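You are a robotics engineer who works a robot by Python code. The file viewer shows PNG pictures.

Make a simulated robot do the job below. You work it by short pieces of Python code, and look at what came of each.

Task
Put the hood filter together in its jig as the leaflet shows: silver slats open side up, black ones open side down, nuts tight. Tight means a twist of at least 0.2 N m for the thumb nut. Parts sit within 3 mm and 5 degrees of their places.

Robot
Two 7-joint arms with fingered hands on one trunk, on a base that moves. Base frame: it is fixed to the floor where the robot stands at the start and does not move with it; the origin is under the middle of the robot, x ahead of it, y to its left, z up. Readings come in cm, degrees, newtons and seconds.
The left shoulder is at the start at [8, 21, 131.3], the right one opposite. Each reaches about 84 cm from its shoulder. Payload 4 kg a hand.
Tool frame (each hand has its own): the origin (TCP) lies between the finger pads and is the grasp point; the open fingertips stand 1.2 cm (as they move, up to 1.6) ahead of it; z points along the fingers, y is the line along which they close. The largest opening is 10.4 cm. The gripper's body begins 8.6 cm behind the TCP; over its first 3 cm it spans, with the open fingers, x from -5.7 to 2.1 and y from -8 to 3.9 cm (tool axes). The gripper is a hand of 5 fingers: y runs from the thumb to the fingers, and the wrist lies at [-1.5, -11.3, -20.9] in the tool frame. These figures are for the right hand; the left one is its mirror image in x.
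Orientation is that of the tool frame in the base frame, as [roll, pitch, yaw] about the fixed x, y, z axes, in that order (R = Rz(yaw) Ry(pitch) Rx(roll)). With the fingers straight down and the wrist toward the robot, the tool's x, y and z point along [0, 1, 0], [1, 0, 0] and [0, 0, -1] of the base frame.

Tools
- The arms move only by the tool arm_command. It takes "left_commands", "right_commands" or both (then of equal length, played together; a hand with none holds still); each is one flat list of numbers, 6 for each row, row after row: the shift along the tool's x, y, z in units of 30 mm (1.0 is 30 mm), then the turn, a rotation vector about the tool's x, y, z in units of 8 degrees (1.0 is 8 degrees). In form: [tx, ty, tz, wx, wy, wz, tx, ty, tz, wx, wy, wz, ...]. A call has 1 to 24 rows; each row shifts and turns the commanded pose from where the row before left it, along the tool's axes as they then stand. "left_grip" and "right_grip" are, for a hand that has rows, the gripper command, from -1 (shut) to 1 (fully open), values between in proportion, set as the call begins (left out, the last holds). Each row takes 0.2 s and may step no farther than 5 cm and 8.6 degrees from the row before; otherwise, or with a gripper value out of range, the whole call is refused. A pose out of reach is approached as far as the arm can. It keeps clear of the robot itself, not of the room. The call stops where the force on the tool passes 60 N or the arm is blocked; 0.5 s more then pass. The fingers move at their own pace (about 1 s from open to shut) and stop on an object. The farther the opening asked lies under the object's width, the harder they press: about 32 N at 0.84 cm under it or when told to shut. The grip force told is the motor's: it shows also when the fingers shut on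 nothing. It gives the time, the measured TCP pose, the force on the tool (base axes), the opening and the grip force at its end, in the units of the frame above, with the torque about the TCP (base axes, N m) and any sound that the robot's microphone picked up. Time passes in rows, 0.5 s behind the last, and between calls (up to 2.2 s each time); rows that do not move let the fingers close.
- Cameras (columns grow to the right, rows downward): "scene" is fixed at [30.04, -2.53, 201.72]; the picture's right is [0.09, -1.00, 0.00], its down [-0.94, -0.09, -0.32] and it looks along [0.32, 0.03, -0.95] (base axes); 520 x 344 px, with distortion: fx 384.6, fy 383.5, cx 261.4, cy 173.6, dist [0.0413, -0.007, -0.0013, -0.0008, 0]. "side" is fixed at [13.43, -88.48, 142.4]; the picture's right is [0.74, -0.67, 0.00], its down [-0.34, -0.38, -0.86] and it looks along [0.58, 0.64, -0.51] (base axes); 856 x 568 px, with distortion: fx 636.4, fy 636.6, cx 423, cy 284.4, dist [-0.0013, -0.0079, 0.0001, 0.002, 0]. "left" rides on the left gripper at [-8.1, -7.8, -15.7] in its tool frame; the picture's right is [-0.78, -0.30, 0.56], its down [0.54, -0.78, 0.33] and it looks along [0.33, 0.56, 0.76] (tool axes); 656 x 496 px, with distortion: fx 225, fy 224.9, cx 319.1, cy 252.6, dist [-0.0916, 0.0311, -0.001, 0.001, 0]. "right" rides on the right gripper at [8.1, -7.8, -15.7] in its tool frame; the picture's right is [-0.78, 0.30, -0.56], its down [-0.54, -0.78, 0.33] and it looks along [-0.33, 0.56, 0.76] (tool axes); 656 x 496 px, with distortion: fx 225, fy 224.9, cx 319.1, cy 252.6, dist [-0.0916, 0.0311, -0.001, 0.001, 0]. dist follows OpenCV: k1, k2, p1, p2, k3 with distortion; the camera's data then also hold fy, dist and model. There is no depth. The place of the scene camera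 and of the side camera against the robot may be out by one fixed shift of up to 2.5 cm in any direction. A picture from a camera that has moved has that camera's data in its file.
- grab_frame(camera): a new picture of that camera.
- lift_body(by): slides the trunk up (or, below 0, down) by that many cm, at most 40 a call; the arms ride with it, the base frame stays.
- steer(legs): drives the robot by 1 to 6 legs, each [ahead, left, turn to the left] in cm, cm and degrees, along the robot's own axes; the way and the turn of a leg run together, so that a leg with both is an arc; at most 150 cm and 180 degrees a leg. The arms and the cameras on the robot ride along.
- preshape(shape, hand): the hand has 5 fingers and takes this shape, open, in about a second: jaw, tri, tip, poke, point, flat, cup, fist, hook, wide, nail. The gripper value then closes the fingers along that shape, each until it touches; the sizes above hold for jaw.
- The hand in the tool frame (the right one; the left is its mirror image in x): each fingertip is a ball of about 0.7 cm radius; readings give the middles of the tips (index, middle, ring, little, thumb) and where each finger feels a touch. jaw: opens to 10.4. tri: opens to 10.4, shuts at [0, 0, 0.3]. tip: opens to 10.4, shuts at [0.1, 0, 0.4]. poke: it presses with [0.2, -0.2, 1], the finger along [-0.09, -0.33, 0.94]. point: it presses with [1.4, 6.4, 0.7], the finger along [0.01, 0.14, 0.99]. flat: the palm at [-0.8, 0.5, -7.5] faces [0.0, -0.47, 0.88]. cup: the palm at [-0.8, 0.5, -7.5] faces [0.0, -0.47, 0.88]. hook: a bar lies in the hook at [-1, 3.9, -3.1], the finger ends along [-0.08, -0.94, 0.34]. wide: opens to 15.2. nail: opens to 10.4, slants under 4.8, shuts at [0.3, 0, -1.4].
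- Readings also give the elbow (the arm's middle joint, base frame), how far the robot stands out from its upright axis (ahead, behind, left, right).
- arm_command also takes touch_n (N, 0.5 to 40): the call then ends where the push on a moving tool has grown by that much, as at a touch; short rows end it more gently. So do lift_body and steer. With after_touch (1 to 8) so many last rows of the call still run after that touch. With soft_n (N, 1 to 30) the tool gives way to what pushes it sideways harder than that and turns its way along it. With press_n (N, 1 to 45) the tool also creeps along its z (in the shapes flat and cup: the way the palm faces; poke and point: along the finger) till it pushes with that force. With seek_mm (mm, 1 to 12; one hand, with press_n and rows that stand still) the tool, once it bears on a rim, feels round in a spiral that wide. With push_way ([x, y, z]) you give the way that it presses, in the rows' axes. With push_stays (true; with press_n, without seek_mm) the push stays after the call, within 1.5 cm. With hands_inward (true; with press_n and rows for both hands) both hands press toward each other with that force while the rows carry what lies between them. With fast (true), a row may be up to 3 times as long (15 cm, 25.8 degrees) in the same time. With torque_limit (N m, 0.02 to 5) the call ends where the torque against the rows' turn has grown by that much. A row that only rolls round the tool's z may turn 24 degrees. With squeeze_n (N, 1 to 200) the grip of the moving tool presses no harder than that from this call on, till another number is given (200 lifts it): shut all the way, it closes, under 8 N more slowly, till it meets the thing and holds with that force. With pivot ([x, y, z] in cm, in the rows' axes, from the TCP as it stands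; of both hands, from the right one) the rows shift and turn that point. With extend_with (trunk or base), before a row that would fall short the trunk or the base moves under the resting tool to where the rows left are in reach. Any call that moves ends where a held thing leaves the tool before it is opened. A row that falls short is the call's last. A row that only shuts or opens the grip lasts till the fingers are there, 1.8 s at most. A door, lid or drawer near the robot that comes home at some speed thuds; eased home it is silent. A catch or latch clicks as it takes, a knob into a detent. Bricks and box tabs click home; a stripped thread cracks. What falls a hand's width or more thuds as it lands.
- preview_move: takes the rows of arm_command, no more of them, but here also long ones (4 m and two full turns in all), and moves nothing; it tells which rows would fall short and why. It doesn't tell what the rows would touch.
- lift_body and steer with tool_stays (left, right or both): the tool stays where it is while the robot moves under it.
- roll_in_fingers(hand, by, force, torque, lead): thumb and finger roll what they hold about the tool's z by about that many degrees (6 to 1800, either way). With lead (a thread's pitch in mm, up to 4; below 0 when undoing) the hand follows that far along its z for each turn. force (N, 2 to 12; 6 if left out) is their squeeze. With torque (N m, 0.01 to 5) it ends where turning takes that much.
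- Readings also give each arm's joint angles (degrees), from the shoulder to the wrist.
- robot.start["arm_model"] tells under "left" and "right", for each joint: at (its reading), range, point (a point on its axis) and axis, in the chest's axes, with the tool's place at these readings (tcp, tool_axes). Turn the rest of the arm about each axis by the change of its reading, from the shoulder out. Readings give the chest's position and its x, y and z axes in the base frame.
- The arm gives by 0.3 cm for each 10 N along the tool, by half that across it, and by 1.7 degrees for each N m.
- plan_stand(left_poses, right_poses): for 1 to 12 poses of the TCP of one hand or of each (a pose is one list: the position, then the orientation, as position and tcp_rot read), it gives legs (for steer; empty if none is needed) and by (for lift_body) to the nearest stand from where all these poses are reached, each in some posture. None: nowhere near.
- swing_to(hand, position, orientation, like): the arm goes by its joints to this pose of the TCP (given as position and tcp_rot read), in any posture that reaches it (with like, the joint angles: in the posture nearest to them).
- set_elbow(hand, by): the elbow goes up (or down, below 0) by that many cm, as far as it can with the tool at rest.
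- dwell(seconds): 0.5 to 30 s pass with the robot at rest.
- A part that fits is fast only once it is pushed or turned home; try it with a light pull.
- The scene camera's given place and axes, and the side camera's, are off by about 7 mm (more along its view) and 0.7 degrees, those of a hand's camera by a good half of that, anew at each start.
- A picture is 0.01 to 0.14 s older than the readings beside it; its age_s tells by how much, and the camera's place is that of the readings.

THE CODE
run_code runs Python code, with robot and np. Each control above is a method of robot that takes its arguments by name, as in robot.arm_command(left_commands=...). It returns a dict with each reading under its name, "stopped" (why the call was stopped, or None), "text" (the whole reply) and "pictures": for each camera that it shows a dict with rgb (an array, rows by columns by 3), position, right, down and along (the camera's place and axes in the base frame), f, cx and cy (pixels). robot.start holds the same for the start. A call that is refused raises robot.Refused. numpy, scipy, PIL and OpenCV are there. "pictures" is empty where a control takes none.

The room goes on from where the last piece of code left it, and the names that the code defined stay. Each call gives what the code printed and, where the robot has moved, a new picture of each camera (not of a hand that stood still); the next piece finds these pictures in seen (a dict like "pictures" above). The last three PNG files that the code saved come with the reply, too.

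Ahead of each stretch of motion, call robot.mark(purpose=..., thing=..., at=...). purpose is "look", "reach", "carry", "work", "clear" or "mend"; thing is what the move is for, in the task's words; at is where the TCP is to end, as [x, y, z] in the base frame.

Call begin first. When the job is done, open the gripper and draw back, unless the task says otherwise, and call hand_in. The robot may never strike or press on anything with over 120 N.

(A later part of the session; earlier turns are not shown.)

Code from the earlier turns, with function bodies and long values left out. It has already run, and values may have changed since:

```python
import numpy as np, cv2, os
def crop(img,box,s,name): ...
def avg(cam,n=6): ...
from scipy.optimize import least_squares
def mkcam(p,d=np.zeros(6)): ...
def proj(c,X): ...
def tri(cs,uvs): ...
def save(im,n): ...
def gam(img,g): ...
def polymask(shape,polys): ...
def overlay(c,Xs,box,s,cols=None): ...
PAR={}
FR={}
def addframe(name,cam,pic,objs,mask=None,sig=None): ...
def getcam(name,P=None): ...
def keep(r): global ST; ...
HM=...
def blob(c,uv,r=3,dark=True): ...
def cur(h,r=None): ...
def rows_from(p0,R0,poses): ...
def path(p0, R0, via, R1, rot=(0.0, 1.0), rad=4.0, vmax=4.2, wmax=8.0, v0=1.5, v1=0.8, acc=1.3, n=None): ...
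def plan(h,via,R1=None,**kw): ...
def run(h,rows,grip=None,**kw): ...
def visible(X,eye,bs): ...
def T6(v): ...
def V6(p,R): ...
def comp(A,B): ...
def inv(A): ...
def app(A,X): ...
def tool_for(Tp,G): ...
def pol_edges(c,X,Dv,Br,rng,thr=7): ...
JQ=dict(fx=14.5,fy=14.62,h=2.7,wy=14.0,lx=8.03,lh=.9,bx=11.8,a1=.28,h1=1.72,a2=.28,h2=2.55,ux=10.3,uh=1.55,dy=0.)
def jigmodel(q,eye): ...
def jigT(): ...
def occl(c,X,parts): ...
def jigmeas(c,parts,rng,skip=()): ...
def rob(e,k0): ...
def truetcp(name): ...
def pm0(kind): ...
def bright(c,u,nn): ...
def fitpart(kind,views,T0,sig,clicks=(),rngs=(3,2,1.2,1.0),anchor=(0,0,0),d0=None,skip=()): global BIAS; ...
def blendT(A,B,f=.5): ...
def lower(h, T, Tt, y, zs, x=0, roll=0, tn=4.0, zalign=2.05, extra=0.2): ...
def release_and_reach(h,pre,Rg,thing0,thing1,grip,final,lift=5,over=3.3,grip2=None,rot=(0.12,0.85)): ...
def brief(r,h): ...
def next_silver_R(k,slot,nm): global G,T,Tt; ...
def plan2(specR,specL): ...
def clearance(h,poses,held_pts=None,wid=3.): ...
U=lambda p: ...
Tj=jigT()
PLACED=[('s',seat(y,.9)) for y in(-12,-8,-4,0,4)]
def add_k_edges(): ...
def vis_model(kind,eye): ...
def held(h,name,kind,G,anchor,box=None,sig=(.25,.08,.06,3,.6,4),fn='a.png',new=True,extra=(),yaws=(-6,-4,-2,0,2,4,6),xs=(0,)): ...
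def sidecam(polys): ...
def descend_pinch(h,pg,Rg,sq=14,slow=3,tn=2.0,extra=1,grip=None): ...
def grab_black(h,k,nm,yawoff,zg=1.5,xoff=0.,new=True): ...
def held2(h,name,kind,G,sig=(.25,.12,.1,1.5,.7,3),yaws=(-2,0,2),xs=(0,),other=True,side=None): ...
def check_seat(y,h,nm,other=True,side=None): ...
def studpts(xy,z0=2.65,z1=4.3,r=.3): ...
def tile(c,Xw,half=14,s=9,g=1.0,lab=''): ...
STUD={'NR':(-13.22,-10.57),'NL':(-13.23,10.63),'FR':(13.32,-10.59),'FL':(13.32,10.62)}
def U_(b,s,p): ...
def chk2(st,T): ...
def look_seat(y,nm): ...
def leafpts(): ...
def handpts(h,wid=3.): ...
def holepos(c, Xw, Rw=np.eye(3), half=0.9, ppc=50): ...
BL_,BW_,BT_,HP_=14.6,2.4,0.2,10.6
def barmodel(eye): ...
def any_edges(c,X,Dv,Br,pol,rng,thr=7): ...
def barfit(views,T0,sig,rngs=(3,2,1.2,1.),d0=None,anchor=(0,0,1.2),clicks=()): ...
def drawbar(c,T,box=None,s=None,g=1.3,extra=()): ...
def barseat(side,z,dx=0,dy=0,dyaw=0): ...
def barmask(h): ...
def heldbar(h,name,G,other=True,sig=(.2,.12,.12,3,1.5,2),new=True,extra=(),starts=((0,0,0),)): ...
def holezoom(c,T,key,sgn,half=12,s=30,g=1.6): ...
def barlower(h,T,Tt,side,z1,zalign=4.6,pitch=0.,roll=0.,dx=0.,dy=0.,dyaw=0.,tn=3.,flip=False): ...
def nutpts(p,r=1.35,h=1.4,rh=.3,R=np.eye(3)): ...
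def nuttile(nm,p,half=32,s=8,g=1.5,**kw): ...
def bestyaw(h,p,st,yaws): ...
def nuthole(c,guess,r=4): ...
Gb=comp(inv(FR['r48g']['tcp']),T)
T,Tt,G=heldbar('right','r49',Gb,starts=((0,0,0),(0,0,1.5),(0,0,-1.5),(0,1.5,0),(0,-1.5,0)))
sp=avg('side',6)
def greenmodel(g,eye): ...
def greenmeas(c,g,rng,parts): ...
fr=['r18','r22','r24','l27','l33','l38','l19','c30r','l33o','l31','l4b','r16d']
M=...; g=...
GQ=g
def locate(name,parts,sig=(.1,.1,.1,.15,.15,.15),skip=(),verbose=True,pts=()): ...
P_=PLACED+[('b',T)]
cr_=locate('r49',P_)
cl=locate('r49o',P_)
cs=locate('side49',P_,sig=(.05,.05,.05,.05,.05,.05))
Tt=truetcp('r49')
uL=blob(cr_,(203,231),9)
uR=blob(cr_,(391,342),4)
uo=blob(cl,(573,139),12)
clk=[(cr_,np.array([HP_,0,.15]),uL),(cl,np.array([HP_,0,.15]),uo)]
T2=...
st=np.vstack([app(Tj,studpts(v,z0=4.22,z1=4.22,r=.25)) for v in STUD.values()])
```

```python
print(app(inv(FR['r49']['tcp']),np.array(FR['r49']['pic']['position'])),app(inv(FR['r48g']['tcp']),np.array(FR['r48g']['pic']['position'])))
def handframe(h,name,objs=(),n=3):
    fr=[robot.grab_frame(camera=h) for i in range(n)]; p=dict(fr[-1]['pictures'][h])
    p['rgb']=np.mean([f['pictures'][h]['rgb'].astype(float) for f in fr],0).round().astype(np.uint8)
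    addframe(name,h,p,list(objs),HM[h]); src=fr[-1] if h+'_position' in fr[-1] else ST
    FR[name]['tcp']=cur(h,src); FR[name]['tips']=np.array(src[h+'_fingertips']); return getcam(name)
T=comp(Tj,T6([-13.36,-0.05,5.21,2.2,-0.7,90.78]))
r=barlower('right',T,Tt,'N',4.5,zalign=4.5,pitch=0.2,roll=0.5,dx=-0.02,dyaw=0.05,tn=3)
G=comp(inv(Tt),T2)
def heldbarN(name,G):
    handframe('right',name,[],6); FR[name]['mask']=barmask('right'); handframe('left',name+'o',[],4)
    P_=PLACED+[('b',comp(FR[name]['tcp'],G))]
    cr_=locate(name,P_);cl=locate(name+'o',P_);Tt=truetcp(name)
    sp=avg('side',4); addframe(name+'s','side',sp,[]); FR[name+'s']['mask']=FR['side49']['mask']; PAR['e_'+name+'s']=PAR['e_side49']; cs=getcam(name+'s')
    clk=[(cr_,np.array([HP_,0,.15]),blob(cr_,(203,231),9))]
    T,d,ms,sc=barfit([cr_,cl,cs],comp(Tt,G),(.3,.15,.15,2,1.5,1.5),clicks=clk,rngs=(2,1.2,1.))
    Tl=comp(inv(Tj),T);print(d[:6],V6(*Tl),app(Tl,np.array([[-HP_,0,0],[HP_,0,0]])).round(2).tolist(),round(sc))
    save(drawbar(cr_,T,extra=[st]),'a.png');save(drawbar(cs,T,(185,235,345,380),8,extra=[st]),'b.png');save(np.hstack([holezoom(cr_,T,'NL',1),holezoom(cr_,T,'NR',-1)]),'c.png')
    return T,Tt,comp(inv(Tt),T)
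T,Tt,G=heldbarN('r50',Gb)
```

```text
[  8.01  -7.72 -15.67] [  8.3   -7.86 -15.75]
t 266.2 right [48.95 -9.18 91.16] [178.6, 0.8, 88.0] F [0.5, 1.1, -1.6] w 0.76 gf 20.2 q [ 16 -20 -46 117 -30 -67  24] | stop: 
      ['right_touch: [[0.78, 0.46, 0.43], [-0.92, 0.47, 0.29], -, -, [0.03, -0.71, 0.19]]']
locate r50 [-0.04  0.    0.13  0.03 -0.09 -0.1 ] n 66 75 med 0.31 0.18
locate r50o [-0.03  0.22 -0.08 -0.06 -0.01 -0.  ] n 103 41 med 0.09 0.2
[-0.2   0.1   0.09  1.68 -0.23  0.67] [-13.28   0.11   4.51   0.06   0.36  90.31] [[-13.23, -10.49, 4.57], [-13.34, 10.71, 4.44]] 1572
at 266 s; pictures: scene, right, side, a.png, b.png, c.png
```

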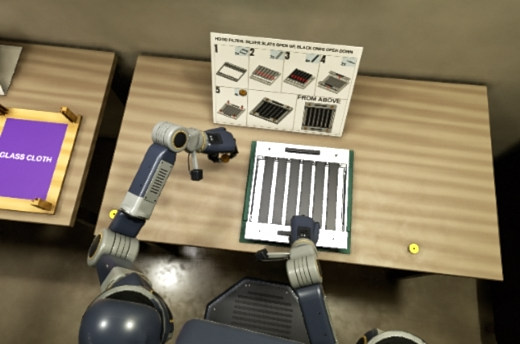

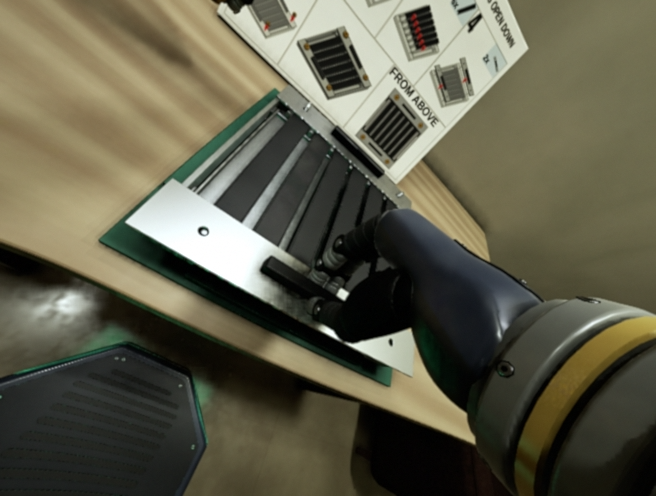

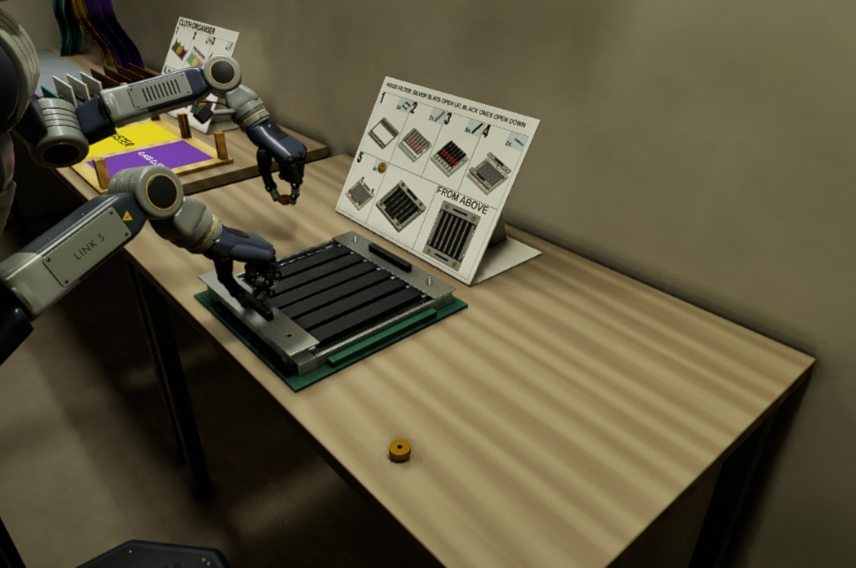

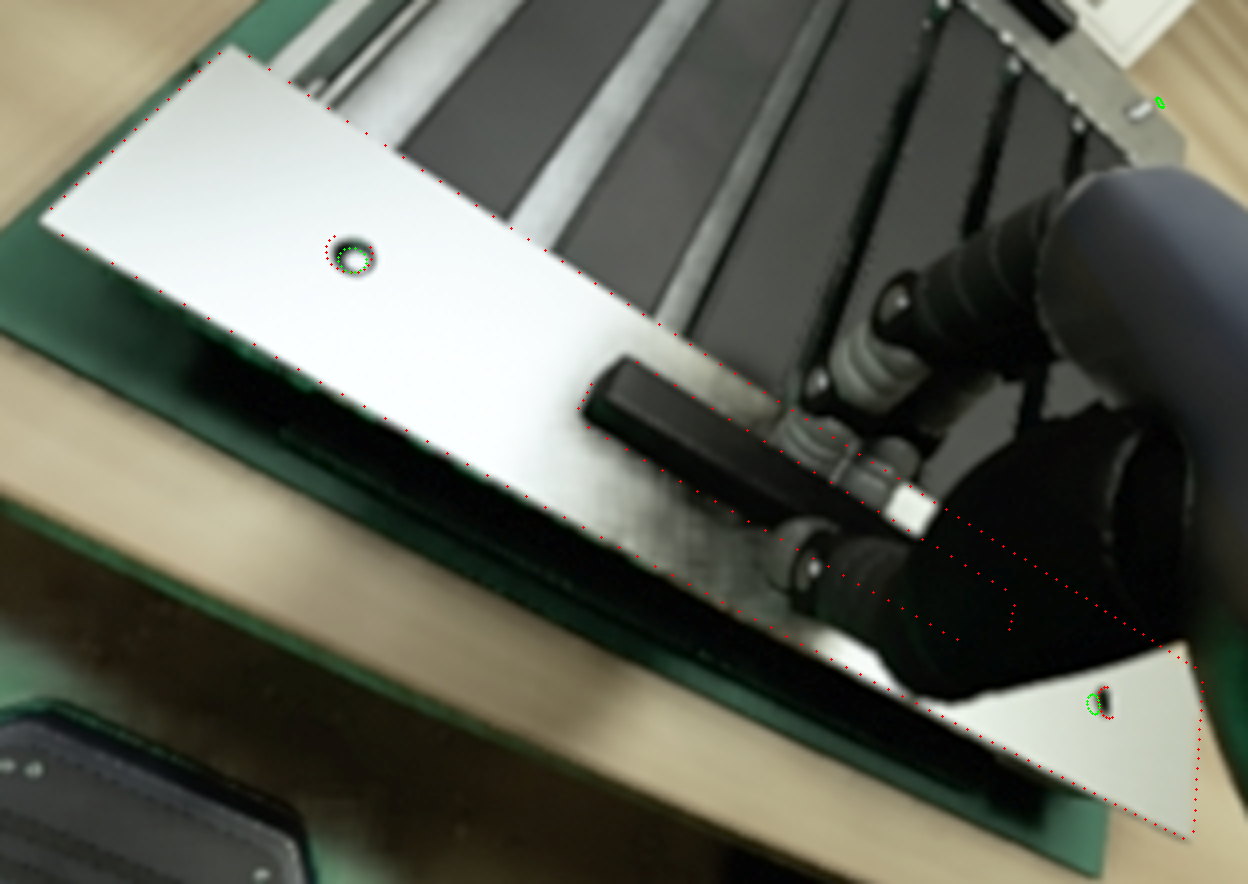

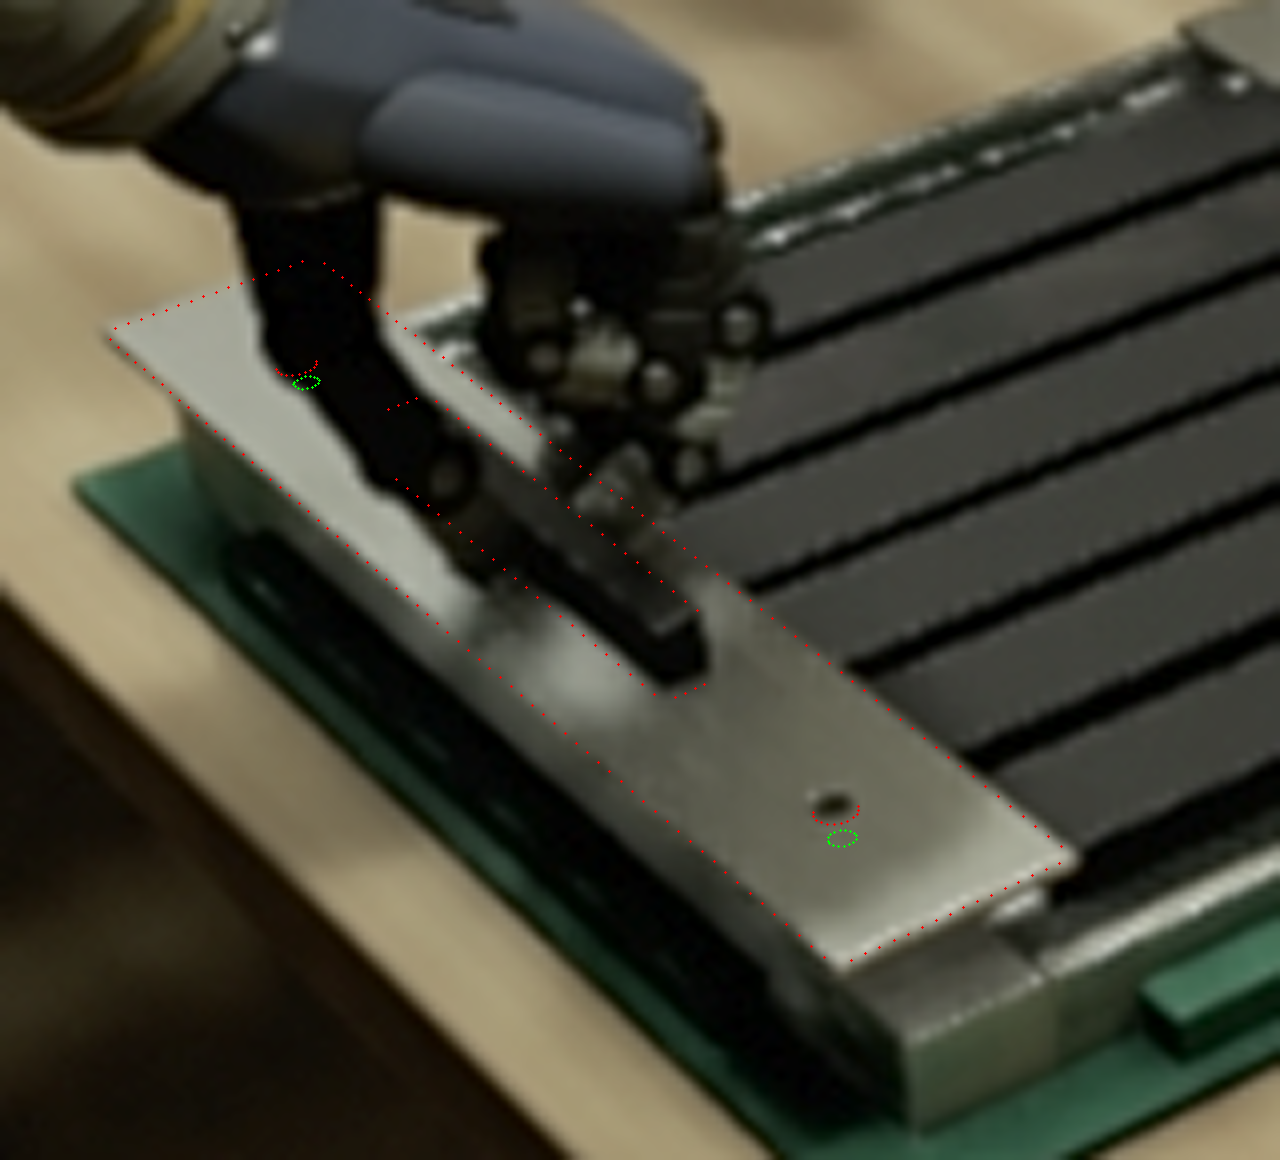

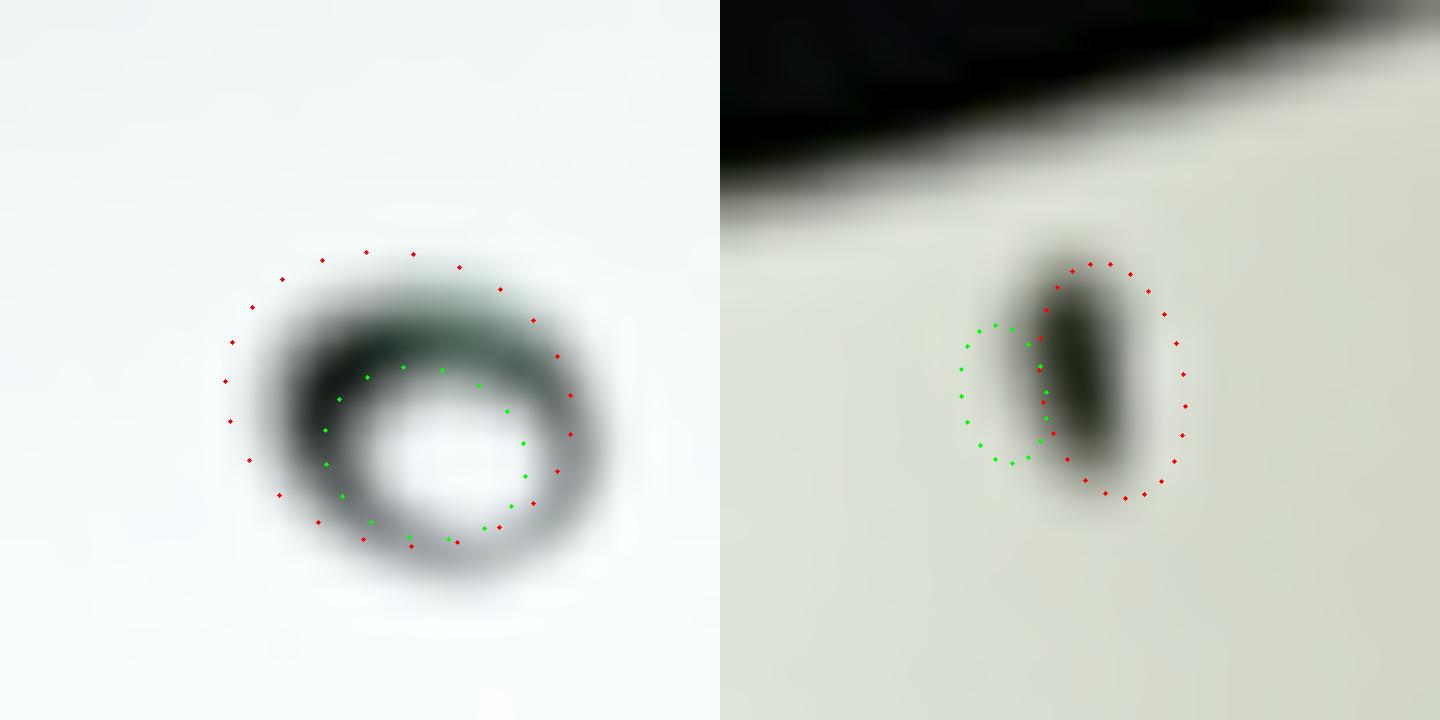

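```python
A=tool_for(comp(barseat('N',4.51,-0.02,0.04,0.05),T6([0,0,0,0.06,0.36,0])),G)
zs=[-.1,-.22,-.34,-.46,-.6,-.8,-1.05,-1.3,-1.52,-1.68,-1.8,-1.9,-2.0,-2.1,-2.2]
poses=[(blendT(Tt,A,min(1,(i+1)/2))[0]*[1,1,0]+[0,0,Tt[0][2]+z],blendT(Tt,A,min(1,(i+1)/2))[1]) for i,z in enumerate(zs)]
r=run('right',rows_from(Tt[0],Tt[1],poses),touch_n=4.5)
T,Tt,G=heldbarN('r51',G)
```

```text
t 268.5 right [48.99 -9.25 90.3 ] [178.4, 0.7, 87.6] F [-0.7, 1.6, -1.8] w 0.79 gf 20.3 q [ 16 -21 -45 116 -31 -65  24] | stop: stopped in row 9 (right hand): the force on the tool changed by as much as was asked; the commanded pose now l
      ['right_touch: [[0.72, 0.61, 0.4], [-0.87, 0.46, 0.26], -, -, [-0.08, -0.74, 0.3]]']
locate r51 [-0.17  0.04  0.05 -0.04 -0.23 -0.11] n 65 78 med 0.24 0.2
locate r51o [-0.04  0.22 -0.07 -0.09 -0.02 -0.01] n 103 41 med 0.09 0.18
[-0.34 -0.09 -0.05  0.94 -0.01  0.13] [-13.31  -0.17   3.54   0.93   0.17  90.06] [[-13.3, -10.77, 3.57], [-13.32, 10.43, 3.51]] 1128
at 268 s; pictures: scene, right, side, a.png, b.png, c.png
```

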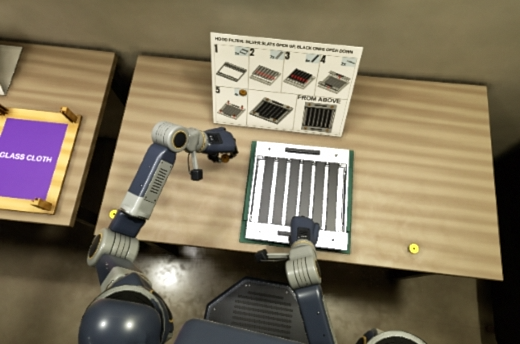

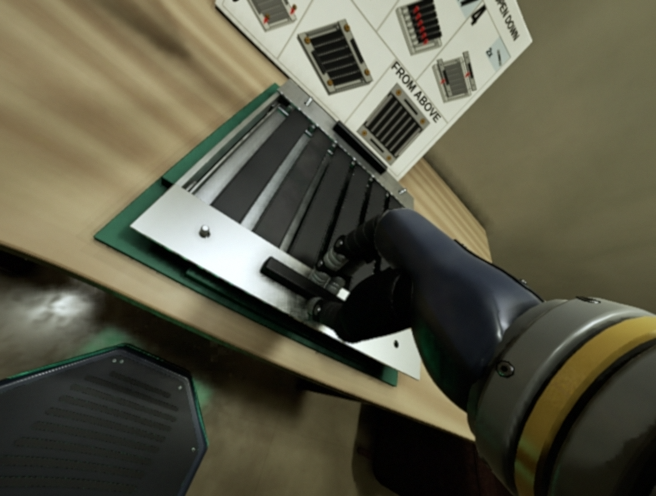

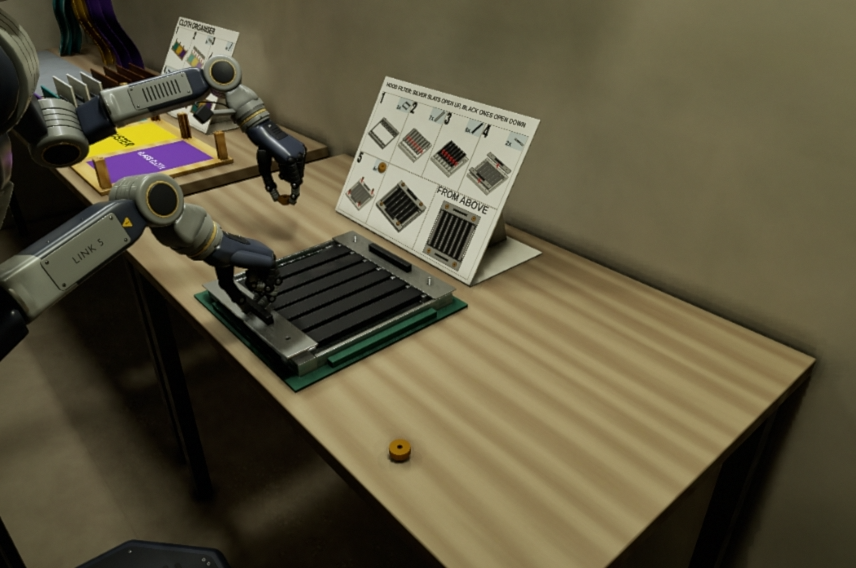

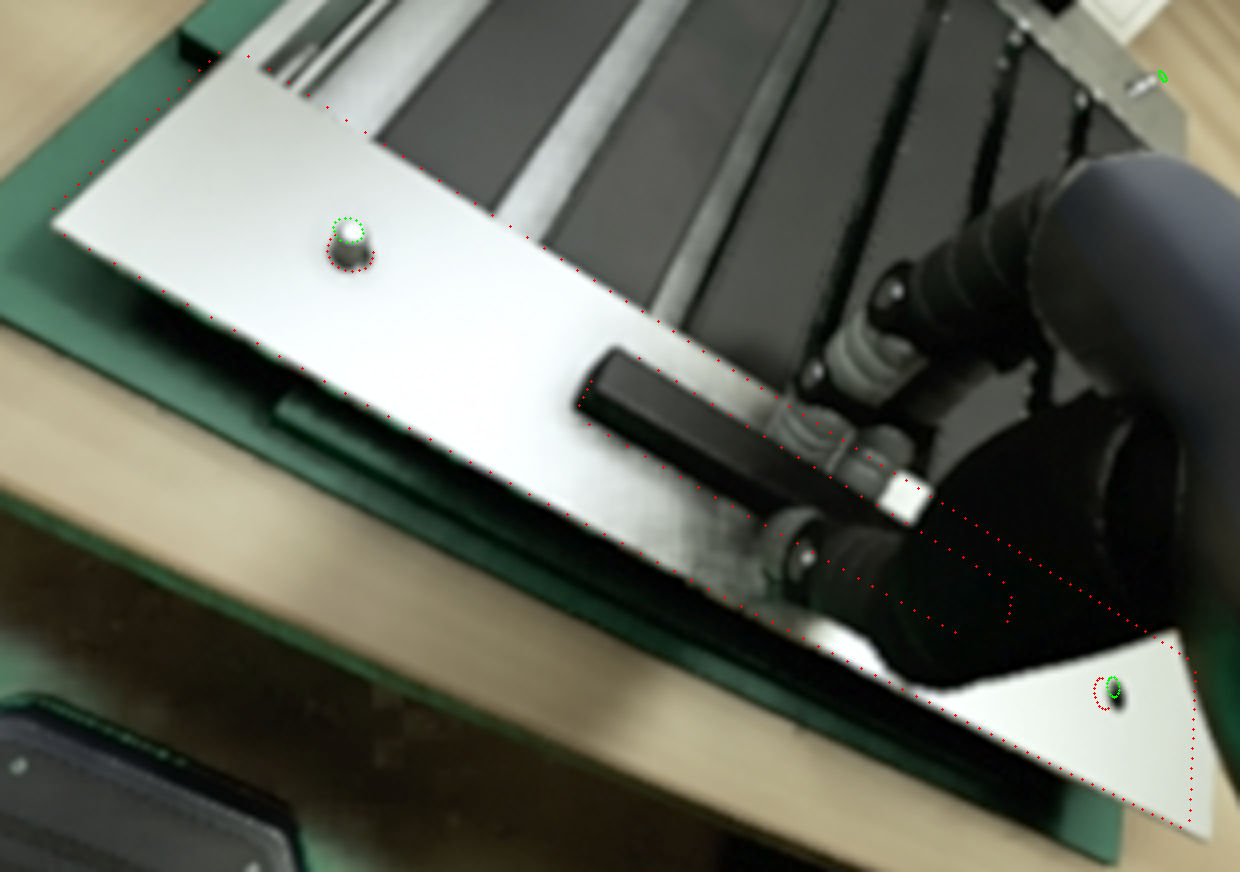

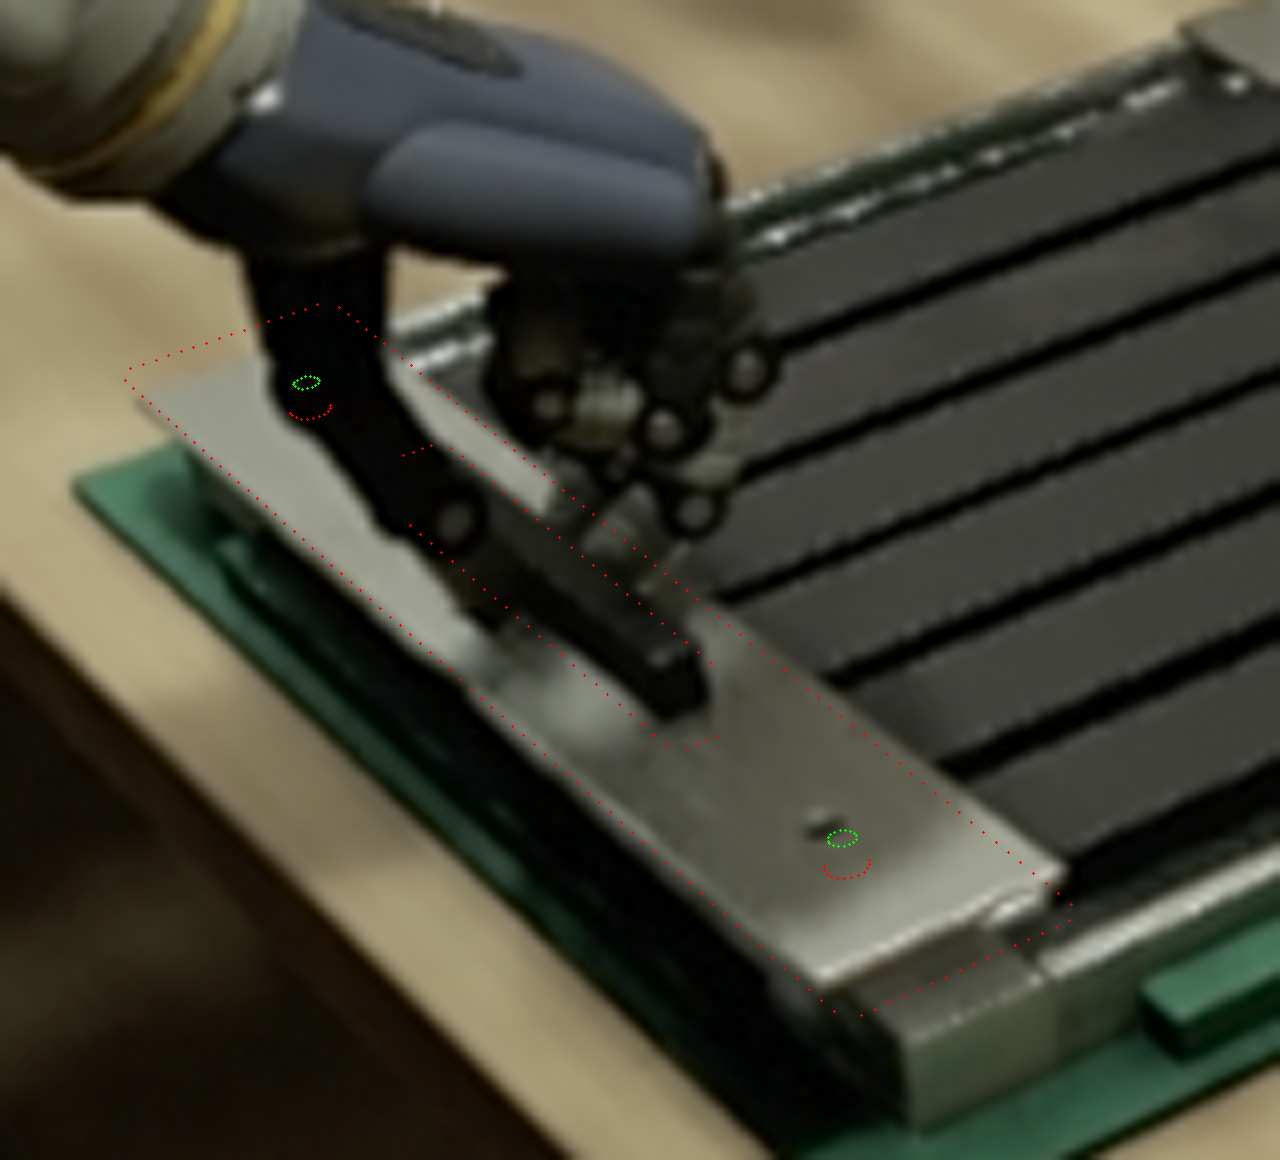

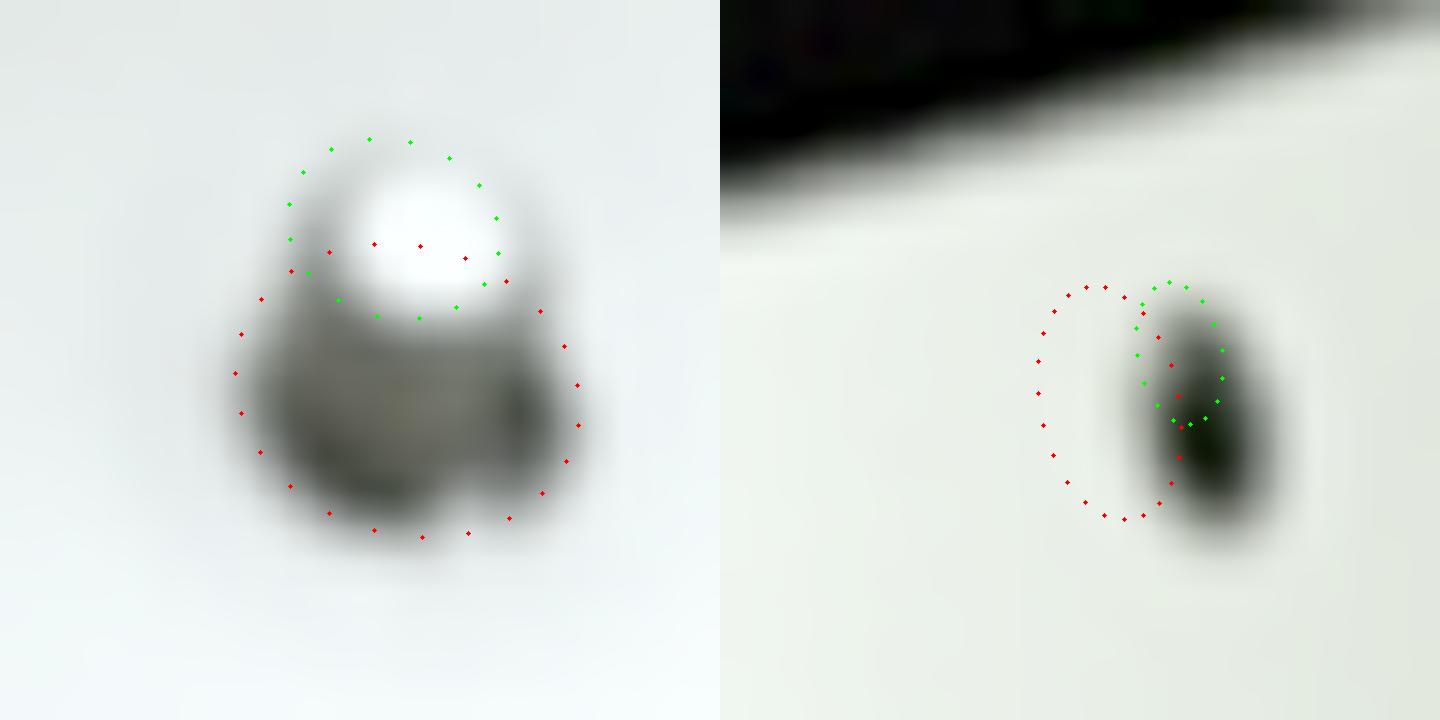

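```python
import inspect, time
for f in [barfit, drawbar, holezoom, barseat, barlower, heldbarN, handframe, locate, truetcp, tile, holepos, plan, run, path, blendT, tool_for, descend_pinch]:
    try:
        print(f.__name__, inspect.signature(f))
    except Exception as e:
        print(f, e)
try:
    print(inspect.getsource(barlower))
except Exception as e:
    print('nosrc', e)
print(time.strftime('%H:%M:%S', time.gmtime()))
print(V6(T), V6(Tt), V6(G))
print(cur('right'), cur('left'))
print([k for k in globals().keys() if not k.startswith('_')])
```

```text
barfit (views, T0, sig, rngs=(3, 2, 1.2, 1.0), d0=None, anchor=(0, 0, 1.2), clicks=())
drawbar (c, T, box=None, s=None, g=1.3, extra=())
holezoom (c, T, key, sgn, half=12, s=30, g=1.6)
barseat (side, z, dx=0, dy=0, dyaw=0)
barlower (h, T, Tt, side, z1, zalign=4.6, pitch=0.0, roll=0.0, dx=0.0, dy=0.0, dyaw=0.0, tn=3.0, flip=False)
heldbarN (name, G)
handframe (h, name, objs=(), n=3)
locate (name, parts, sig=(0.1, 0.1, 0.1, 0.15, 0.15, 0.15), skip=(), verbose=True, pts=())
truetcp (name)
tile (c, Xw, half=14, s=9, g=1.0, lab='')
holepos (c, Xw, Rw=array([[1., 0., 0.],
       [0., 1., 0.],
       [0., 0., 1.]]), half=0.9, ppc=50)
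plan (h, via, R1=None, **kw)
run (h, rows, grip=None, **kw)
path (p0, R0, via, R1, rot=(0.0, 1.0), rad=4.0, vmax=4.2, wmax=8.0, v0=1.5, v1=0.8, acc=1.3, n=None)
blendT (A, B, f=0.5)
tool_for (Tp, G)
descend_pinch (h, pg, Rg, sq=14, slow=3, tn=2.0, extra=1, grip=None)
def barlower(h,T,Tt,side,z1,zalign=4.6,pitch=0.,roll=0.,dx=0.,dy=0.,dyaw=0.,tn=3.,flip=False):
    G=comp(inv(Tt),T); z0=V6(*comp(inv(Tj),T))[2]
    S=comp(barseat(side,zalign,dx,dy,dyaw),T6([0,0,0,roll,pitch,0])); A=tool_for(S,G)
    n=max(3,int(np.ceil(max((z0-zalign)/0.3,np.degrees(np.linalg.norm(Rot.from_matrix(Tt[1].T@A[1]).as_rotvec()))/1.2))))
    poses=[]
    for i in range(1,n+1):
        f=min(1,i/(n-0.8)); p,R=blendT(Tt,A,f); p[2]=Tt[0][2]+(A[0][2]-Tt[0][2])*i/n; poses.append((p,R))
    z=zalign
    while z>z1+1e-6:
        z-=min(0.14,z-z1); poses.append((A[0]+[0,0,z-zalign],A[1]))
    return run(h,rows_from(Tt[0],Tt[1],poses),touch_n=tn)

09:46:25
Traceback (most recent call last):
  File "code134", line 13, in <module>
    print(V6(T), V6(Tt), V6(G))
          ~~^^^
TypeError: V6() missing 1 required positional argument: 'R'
at 268 s; pictures: none, as the robot has not moved
```

```python
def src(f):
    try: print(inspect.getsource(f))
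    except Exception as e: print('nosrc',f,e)
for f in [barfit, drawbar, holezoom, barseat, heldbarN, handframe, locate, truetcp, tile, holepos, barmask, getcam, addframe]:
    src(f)
print(V6(*T), V6(*Tt), V6(*G))
print(cur('right'), cur('left'))
```

```text
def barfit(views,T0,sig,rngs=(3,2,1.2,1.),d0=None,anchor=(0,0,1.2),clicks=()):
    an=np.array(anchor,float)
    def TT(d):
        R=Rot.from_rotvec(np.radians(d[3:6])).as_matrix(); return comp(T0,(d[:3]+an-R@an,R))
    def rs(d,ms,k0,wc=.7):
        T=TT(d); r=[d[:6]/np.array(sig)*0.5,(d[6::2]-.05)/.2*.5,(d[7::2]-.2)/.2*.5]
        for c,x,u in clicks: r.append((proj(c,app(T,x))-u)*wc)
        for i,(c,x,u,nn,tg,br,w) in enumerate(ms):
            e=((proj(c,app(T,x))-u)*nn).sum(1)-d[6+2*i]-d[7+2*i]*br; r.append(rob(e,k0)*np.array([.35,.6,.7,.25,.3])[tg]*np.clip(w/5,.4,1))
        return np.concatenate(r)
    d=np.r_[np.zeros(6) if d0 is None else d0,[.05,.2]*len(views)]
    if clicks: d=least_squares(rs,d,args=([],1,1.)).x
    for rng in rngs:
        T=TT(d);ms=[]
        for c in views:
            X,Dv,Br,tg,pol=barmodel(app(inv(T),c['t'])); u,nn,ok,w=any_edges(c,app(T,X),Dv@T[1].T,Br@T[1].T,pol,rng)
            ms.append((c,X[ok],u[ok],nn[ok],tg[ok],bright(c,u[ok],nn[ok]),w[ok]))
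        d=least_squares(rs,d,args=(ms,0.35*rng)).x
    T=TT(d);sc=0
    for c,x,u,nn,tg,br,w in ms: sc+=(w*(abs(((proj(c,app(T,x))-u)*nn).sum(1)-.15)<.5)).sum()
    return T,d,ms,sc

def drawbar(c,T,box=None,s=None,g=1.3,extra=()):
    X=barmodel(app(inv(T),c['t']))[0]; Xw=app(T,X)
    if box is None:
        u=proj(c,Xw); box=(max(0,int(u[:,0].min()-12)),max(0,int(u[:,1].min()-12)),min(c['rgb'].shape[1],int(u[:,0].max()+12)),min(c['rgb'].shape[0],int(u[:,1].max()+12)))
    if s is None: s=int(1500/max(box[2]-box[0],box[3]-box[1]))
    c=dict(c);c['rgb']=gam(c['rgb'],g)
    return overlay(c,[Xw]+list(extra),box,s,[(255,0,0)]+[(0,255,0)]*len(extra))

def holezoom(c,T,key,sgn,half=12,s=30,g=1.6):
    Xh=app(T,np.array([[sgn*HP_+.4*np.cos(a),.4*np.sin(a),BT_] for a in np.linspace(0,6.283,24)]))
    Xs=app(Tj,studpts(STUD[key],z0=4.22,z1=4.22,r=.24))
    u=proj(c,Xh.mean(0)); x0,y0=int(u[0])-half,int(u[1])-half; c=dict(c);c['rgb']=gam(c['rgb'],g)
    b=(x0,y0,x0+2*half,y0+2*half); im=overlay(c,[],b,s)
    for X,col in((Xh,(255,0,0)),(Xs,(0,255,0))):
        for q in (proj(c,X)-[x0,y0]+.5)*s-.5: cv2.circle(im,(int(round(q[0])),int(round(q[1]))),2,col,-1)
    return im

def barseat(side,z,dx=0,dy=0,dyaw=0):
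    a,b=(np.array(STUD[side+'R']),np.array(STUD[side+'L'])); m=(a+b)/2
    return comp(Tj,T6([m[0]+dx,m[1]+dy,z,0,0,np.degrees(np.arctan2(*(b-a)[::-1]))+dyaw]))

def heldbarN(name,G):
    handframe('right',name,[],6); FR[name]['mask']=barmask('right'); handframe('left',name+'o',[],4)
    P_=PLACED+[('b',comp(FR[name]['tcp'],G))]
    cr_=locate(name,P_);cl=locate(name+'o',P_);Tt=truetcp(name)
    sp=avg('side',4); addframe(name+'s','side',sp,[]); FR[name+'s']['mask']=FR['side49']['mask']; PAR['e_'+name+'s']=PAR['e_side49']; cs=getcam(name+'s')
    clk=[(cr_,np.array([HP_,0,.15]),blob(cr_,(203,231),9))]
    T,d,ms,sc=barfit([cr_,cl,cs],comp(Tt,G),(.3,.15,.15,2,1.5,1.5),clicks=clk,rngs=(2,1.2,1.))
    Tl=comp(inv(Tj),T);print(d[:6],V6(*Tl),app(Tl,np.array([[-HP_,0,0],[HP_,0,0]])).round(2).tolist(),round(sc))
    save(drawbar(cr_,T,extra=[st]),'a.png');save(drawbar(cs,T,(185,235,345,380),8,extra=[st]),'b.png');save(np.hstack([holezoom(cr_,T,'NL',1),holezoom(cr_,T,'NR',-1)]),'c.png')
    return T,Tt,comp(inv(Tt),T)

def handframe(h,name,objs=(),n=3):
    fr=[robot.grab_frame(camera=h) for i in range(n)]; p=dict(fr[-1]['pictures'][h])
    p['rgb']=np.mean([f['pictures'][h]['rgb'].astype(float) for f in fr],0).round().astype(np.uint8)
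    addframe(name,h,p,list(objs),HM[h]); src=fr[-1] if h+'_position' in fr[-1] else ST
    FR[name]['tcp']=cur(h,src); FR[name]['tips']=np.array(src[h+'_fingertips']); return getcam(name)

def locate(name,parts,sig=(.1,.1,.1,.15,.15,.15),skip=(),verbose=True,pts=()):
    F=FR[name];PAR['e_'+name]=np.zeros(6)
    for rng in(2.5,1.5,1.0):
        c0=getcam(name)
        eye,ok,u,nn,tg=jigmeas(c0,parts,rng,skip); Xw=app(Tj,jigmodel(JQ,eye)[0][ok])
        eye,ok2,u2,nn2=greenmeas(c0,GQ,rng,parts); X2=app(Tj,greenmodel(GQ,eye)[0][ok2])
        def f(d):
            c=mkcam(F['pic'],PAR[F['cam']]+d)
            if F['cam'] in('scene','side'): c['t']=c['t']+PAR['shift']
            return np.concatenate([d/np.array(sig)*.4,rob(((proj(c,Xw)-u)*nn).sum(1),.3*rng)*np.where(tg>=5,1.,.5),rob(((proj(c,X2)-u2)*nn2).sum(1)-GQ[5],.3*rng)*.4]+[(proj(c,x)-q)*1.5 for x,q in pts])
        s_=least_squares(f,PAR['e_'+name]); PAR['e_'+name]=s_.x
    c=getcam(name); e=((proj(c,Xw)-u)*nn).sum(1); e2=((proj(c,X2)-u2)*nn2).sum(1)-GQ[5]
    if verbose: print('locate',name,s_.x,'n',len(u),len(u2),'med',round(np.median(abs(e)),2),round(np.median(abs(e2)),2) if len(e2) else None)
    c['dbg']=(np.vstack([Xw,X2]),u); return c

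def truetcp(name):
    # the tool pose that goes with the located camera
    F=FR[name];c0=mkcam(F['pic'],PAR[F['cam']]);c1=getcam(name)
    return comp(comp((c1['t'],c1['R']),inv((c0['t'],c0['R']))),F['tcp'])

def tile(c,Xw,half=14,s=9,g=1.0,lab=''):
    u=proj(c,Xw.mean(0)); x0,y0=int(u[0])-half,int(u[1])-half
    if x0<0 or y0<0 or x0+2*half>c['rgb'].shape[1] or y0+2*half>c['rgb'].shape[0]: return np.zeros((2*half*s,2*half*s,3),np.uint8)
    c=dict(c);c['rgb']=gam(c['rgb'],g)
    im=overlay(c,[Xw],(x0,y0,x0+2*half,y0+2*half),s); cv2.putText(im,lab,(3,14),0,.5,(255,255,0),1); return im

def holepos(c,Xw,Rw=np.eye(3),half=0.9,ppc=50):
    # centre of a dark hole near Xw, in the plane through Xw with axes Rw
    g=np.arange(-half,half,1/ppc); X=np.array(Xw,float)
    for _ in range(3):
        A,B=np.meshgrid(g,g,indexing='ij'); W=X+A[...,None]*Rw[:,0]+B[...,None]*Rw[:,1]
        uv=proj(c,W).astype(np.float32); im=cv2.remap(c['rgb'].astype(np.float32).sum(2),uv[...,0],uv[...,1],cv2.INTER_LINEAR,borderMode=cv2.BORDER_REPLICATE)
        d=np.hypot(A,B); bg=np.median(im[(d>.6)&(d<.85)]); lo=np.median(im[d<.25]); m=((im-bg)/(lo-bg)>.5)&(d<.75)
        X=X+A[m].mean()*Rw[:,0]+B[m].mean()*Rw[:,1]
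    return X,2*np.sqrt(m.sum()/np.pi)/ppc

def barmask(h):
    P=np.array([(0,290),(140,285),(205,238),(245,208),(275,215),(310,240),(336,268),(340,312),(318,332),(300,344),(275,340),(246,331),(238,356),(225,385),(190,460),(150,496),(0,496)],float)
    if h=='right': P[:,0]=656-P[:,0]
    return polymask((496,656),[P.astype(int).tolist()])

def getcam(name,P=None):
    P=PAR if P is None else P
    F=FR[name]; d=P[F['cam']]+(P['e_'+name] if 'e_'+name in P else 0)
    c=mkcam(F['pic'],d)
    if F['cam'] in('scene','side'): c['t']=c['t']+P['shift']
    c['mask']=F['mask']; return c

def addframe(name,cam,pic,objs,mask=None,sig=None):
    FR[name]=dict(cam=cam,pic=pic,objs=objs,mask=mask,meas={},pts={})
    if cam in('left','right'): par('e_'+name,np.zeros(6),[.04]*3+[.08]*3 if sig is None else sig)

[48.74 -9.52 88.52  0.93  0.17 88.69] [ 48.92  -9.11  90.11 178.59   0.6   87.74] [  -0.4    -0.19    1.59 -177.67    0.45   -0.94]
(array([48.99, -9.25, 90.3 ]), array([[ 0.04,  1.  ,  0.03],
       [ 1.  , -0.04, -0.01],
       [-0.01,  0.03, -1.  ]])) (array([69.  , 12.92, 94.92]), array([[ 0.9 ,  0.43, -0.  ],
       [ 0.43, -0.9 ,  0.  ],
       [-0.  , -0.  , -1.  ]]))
at 268 s; pictures: none, as the robot has not moved
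```

```python
name='r52'
handframe('right',name,[],8); FR[name]['mask']=barmask('right'); handframe('left',name+'o',[],6)
P_=PLACED+[('b',T)]
cR=locate(name,P_);cL=locate(name+'o',P_);Tt=truetcp(name)
sp=avg('side',8); addframe(name+'s','side',sp,[]); FR[name+'s']['mask']=FR['side49']['mask']; PAR['e_'+name+'s']=PAR['e_side49']; cS=getcam(name+'s')
print(V6(*Tt))
crop(gam(cR['rgb'],1.4),(150,170,470,410),5,'a.png')
crop(gam(cS['rgb'],1.3),(185,235,345,380),8,'b.png')
crop(gam(cL['rgb'],1.3),(0,0,656,496),2,'c.png')
```

```text
locate r52 [-0.16  0.04  0.04 -0.04 -0.23 -0.1 ] n 64 78 med 0.21 0.2
locate r52o [-0.05  0.22 -0.07 -0.09 -0.02 -0.02] n 102 41 med 0.08 0.17
[ 48.92  -9.11  90.12 178.59   0.6   87.73]
at 268 s; pictures: a.png, b.png, c.png
```

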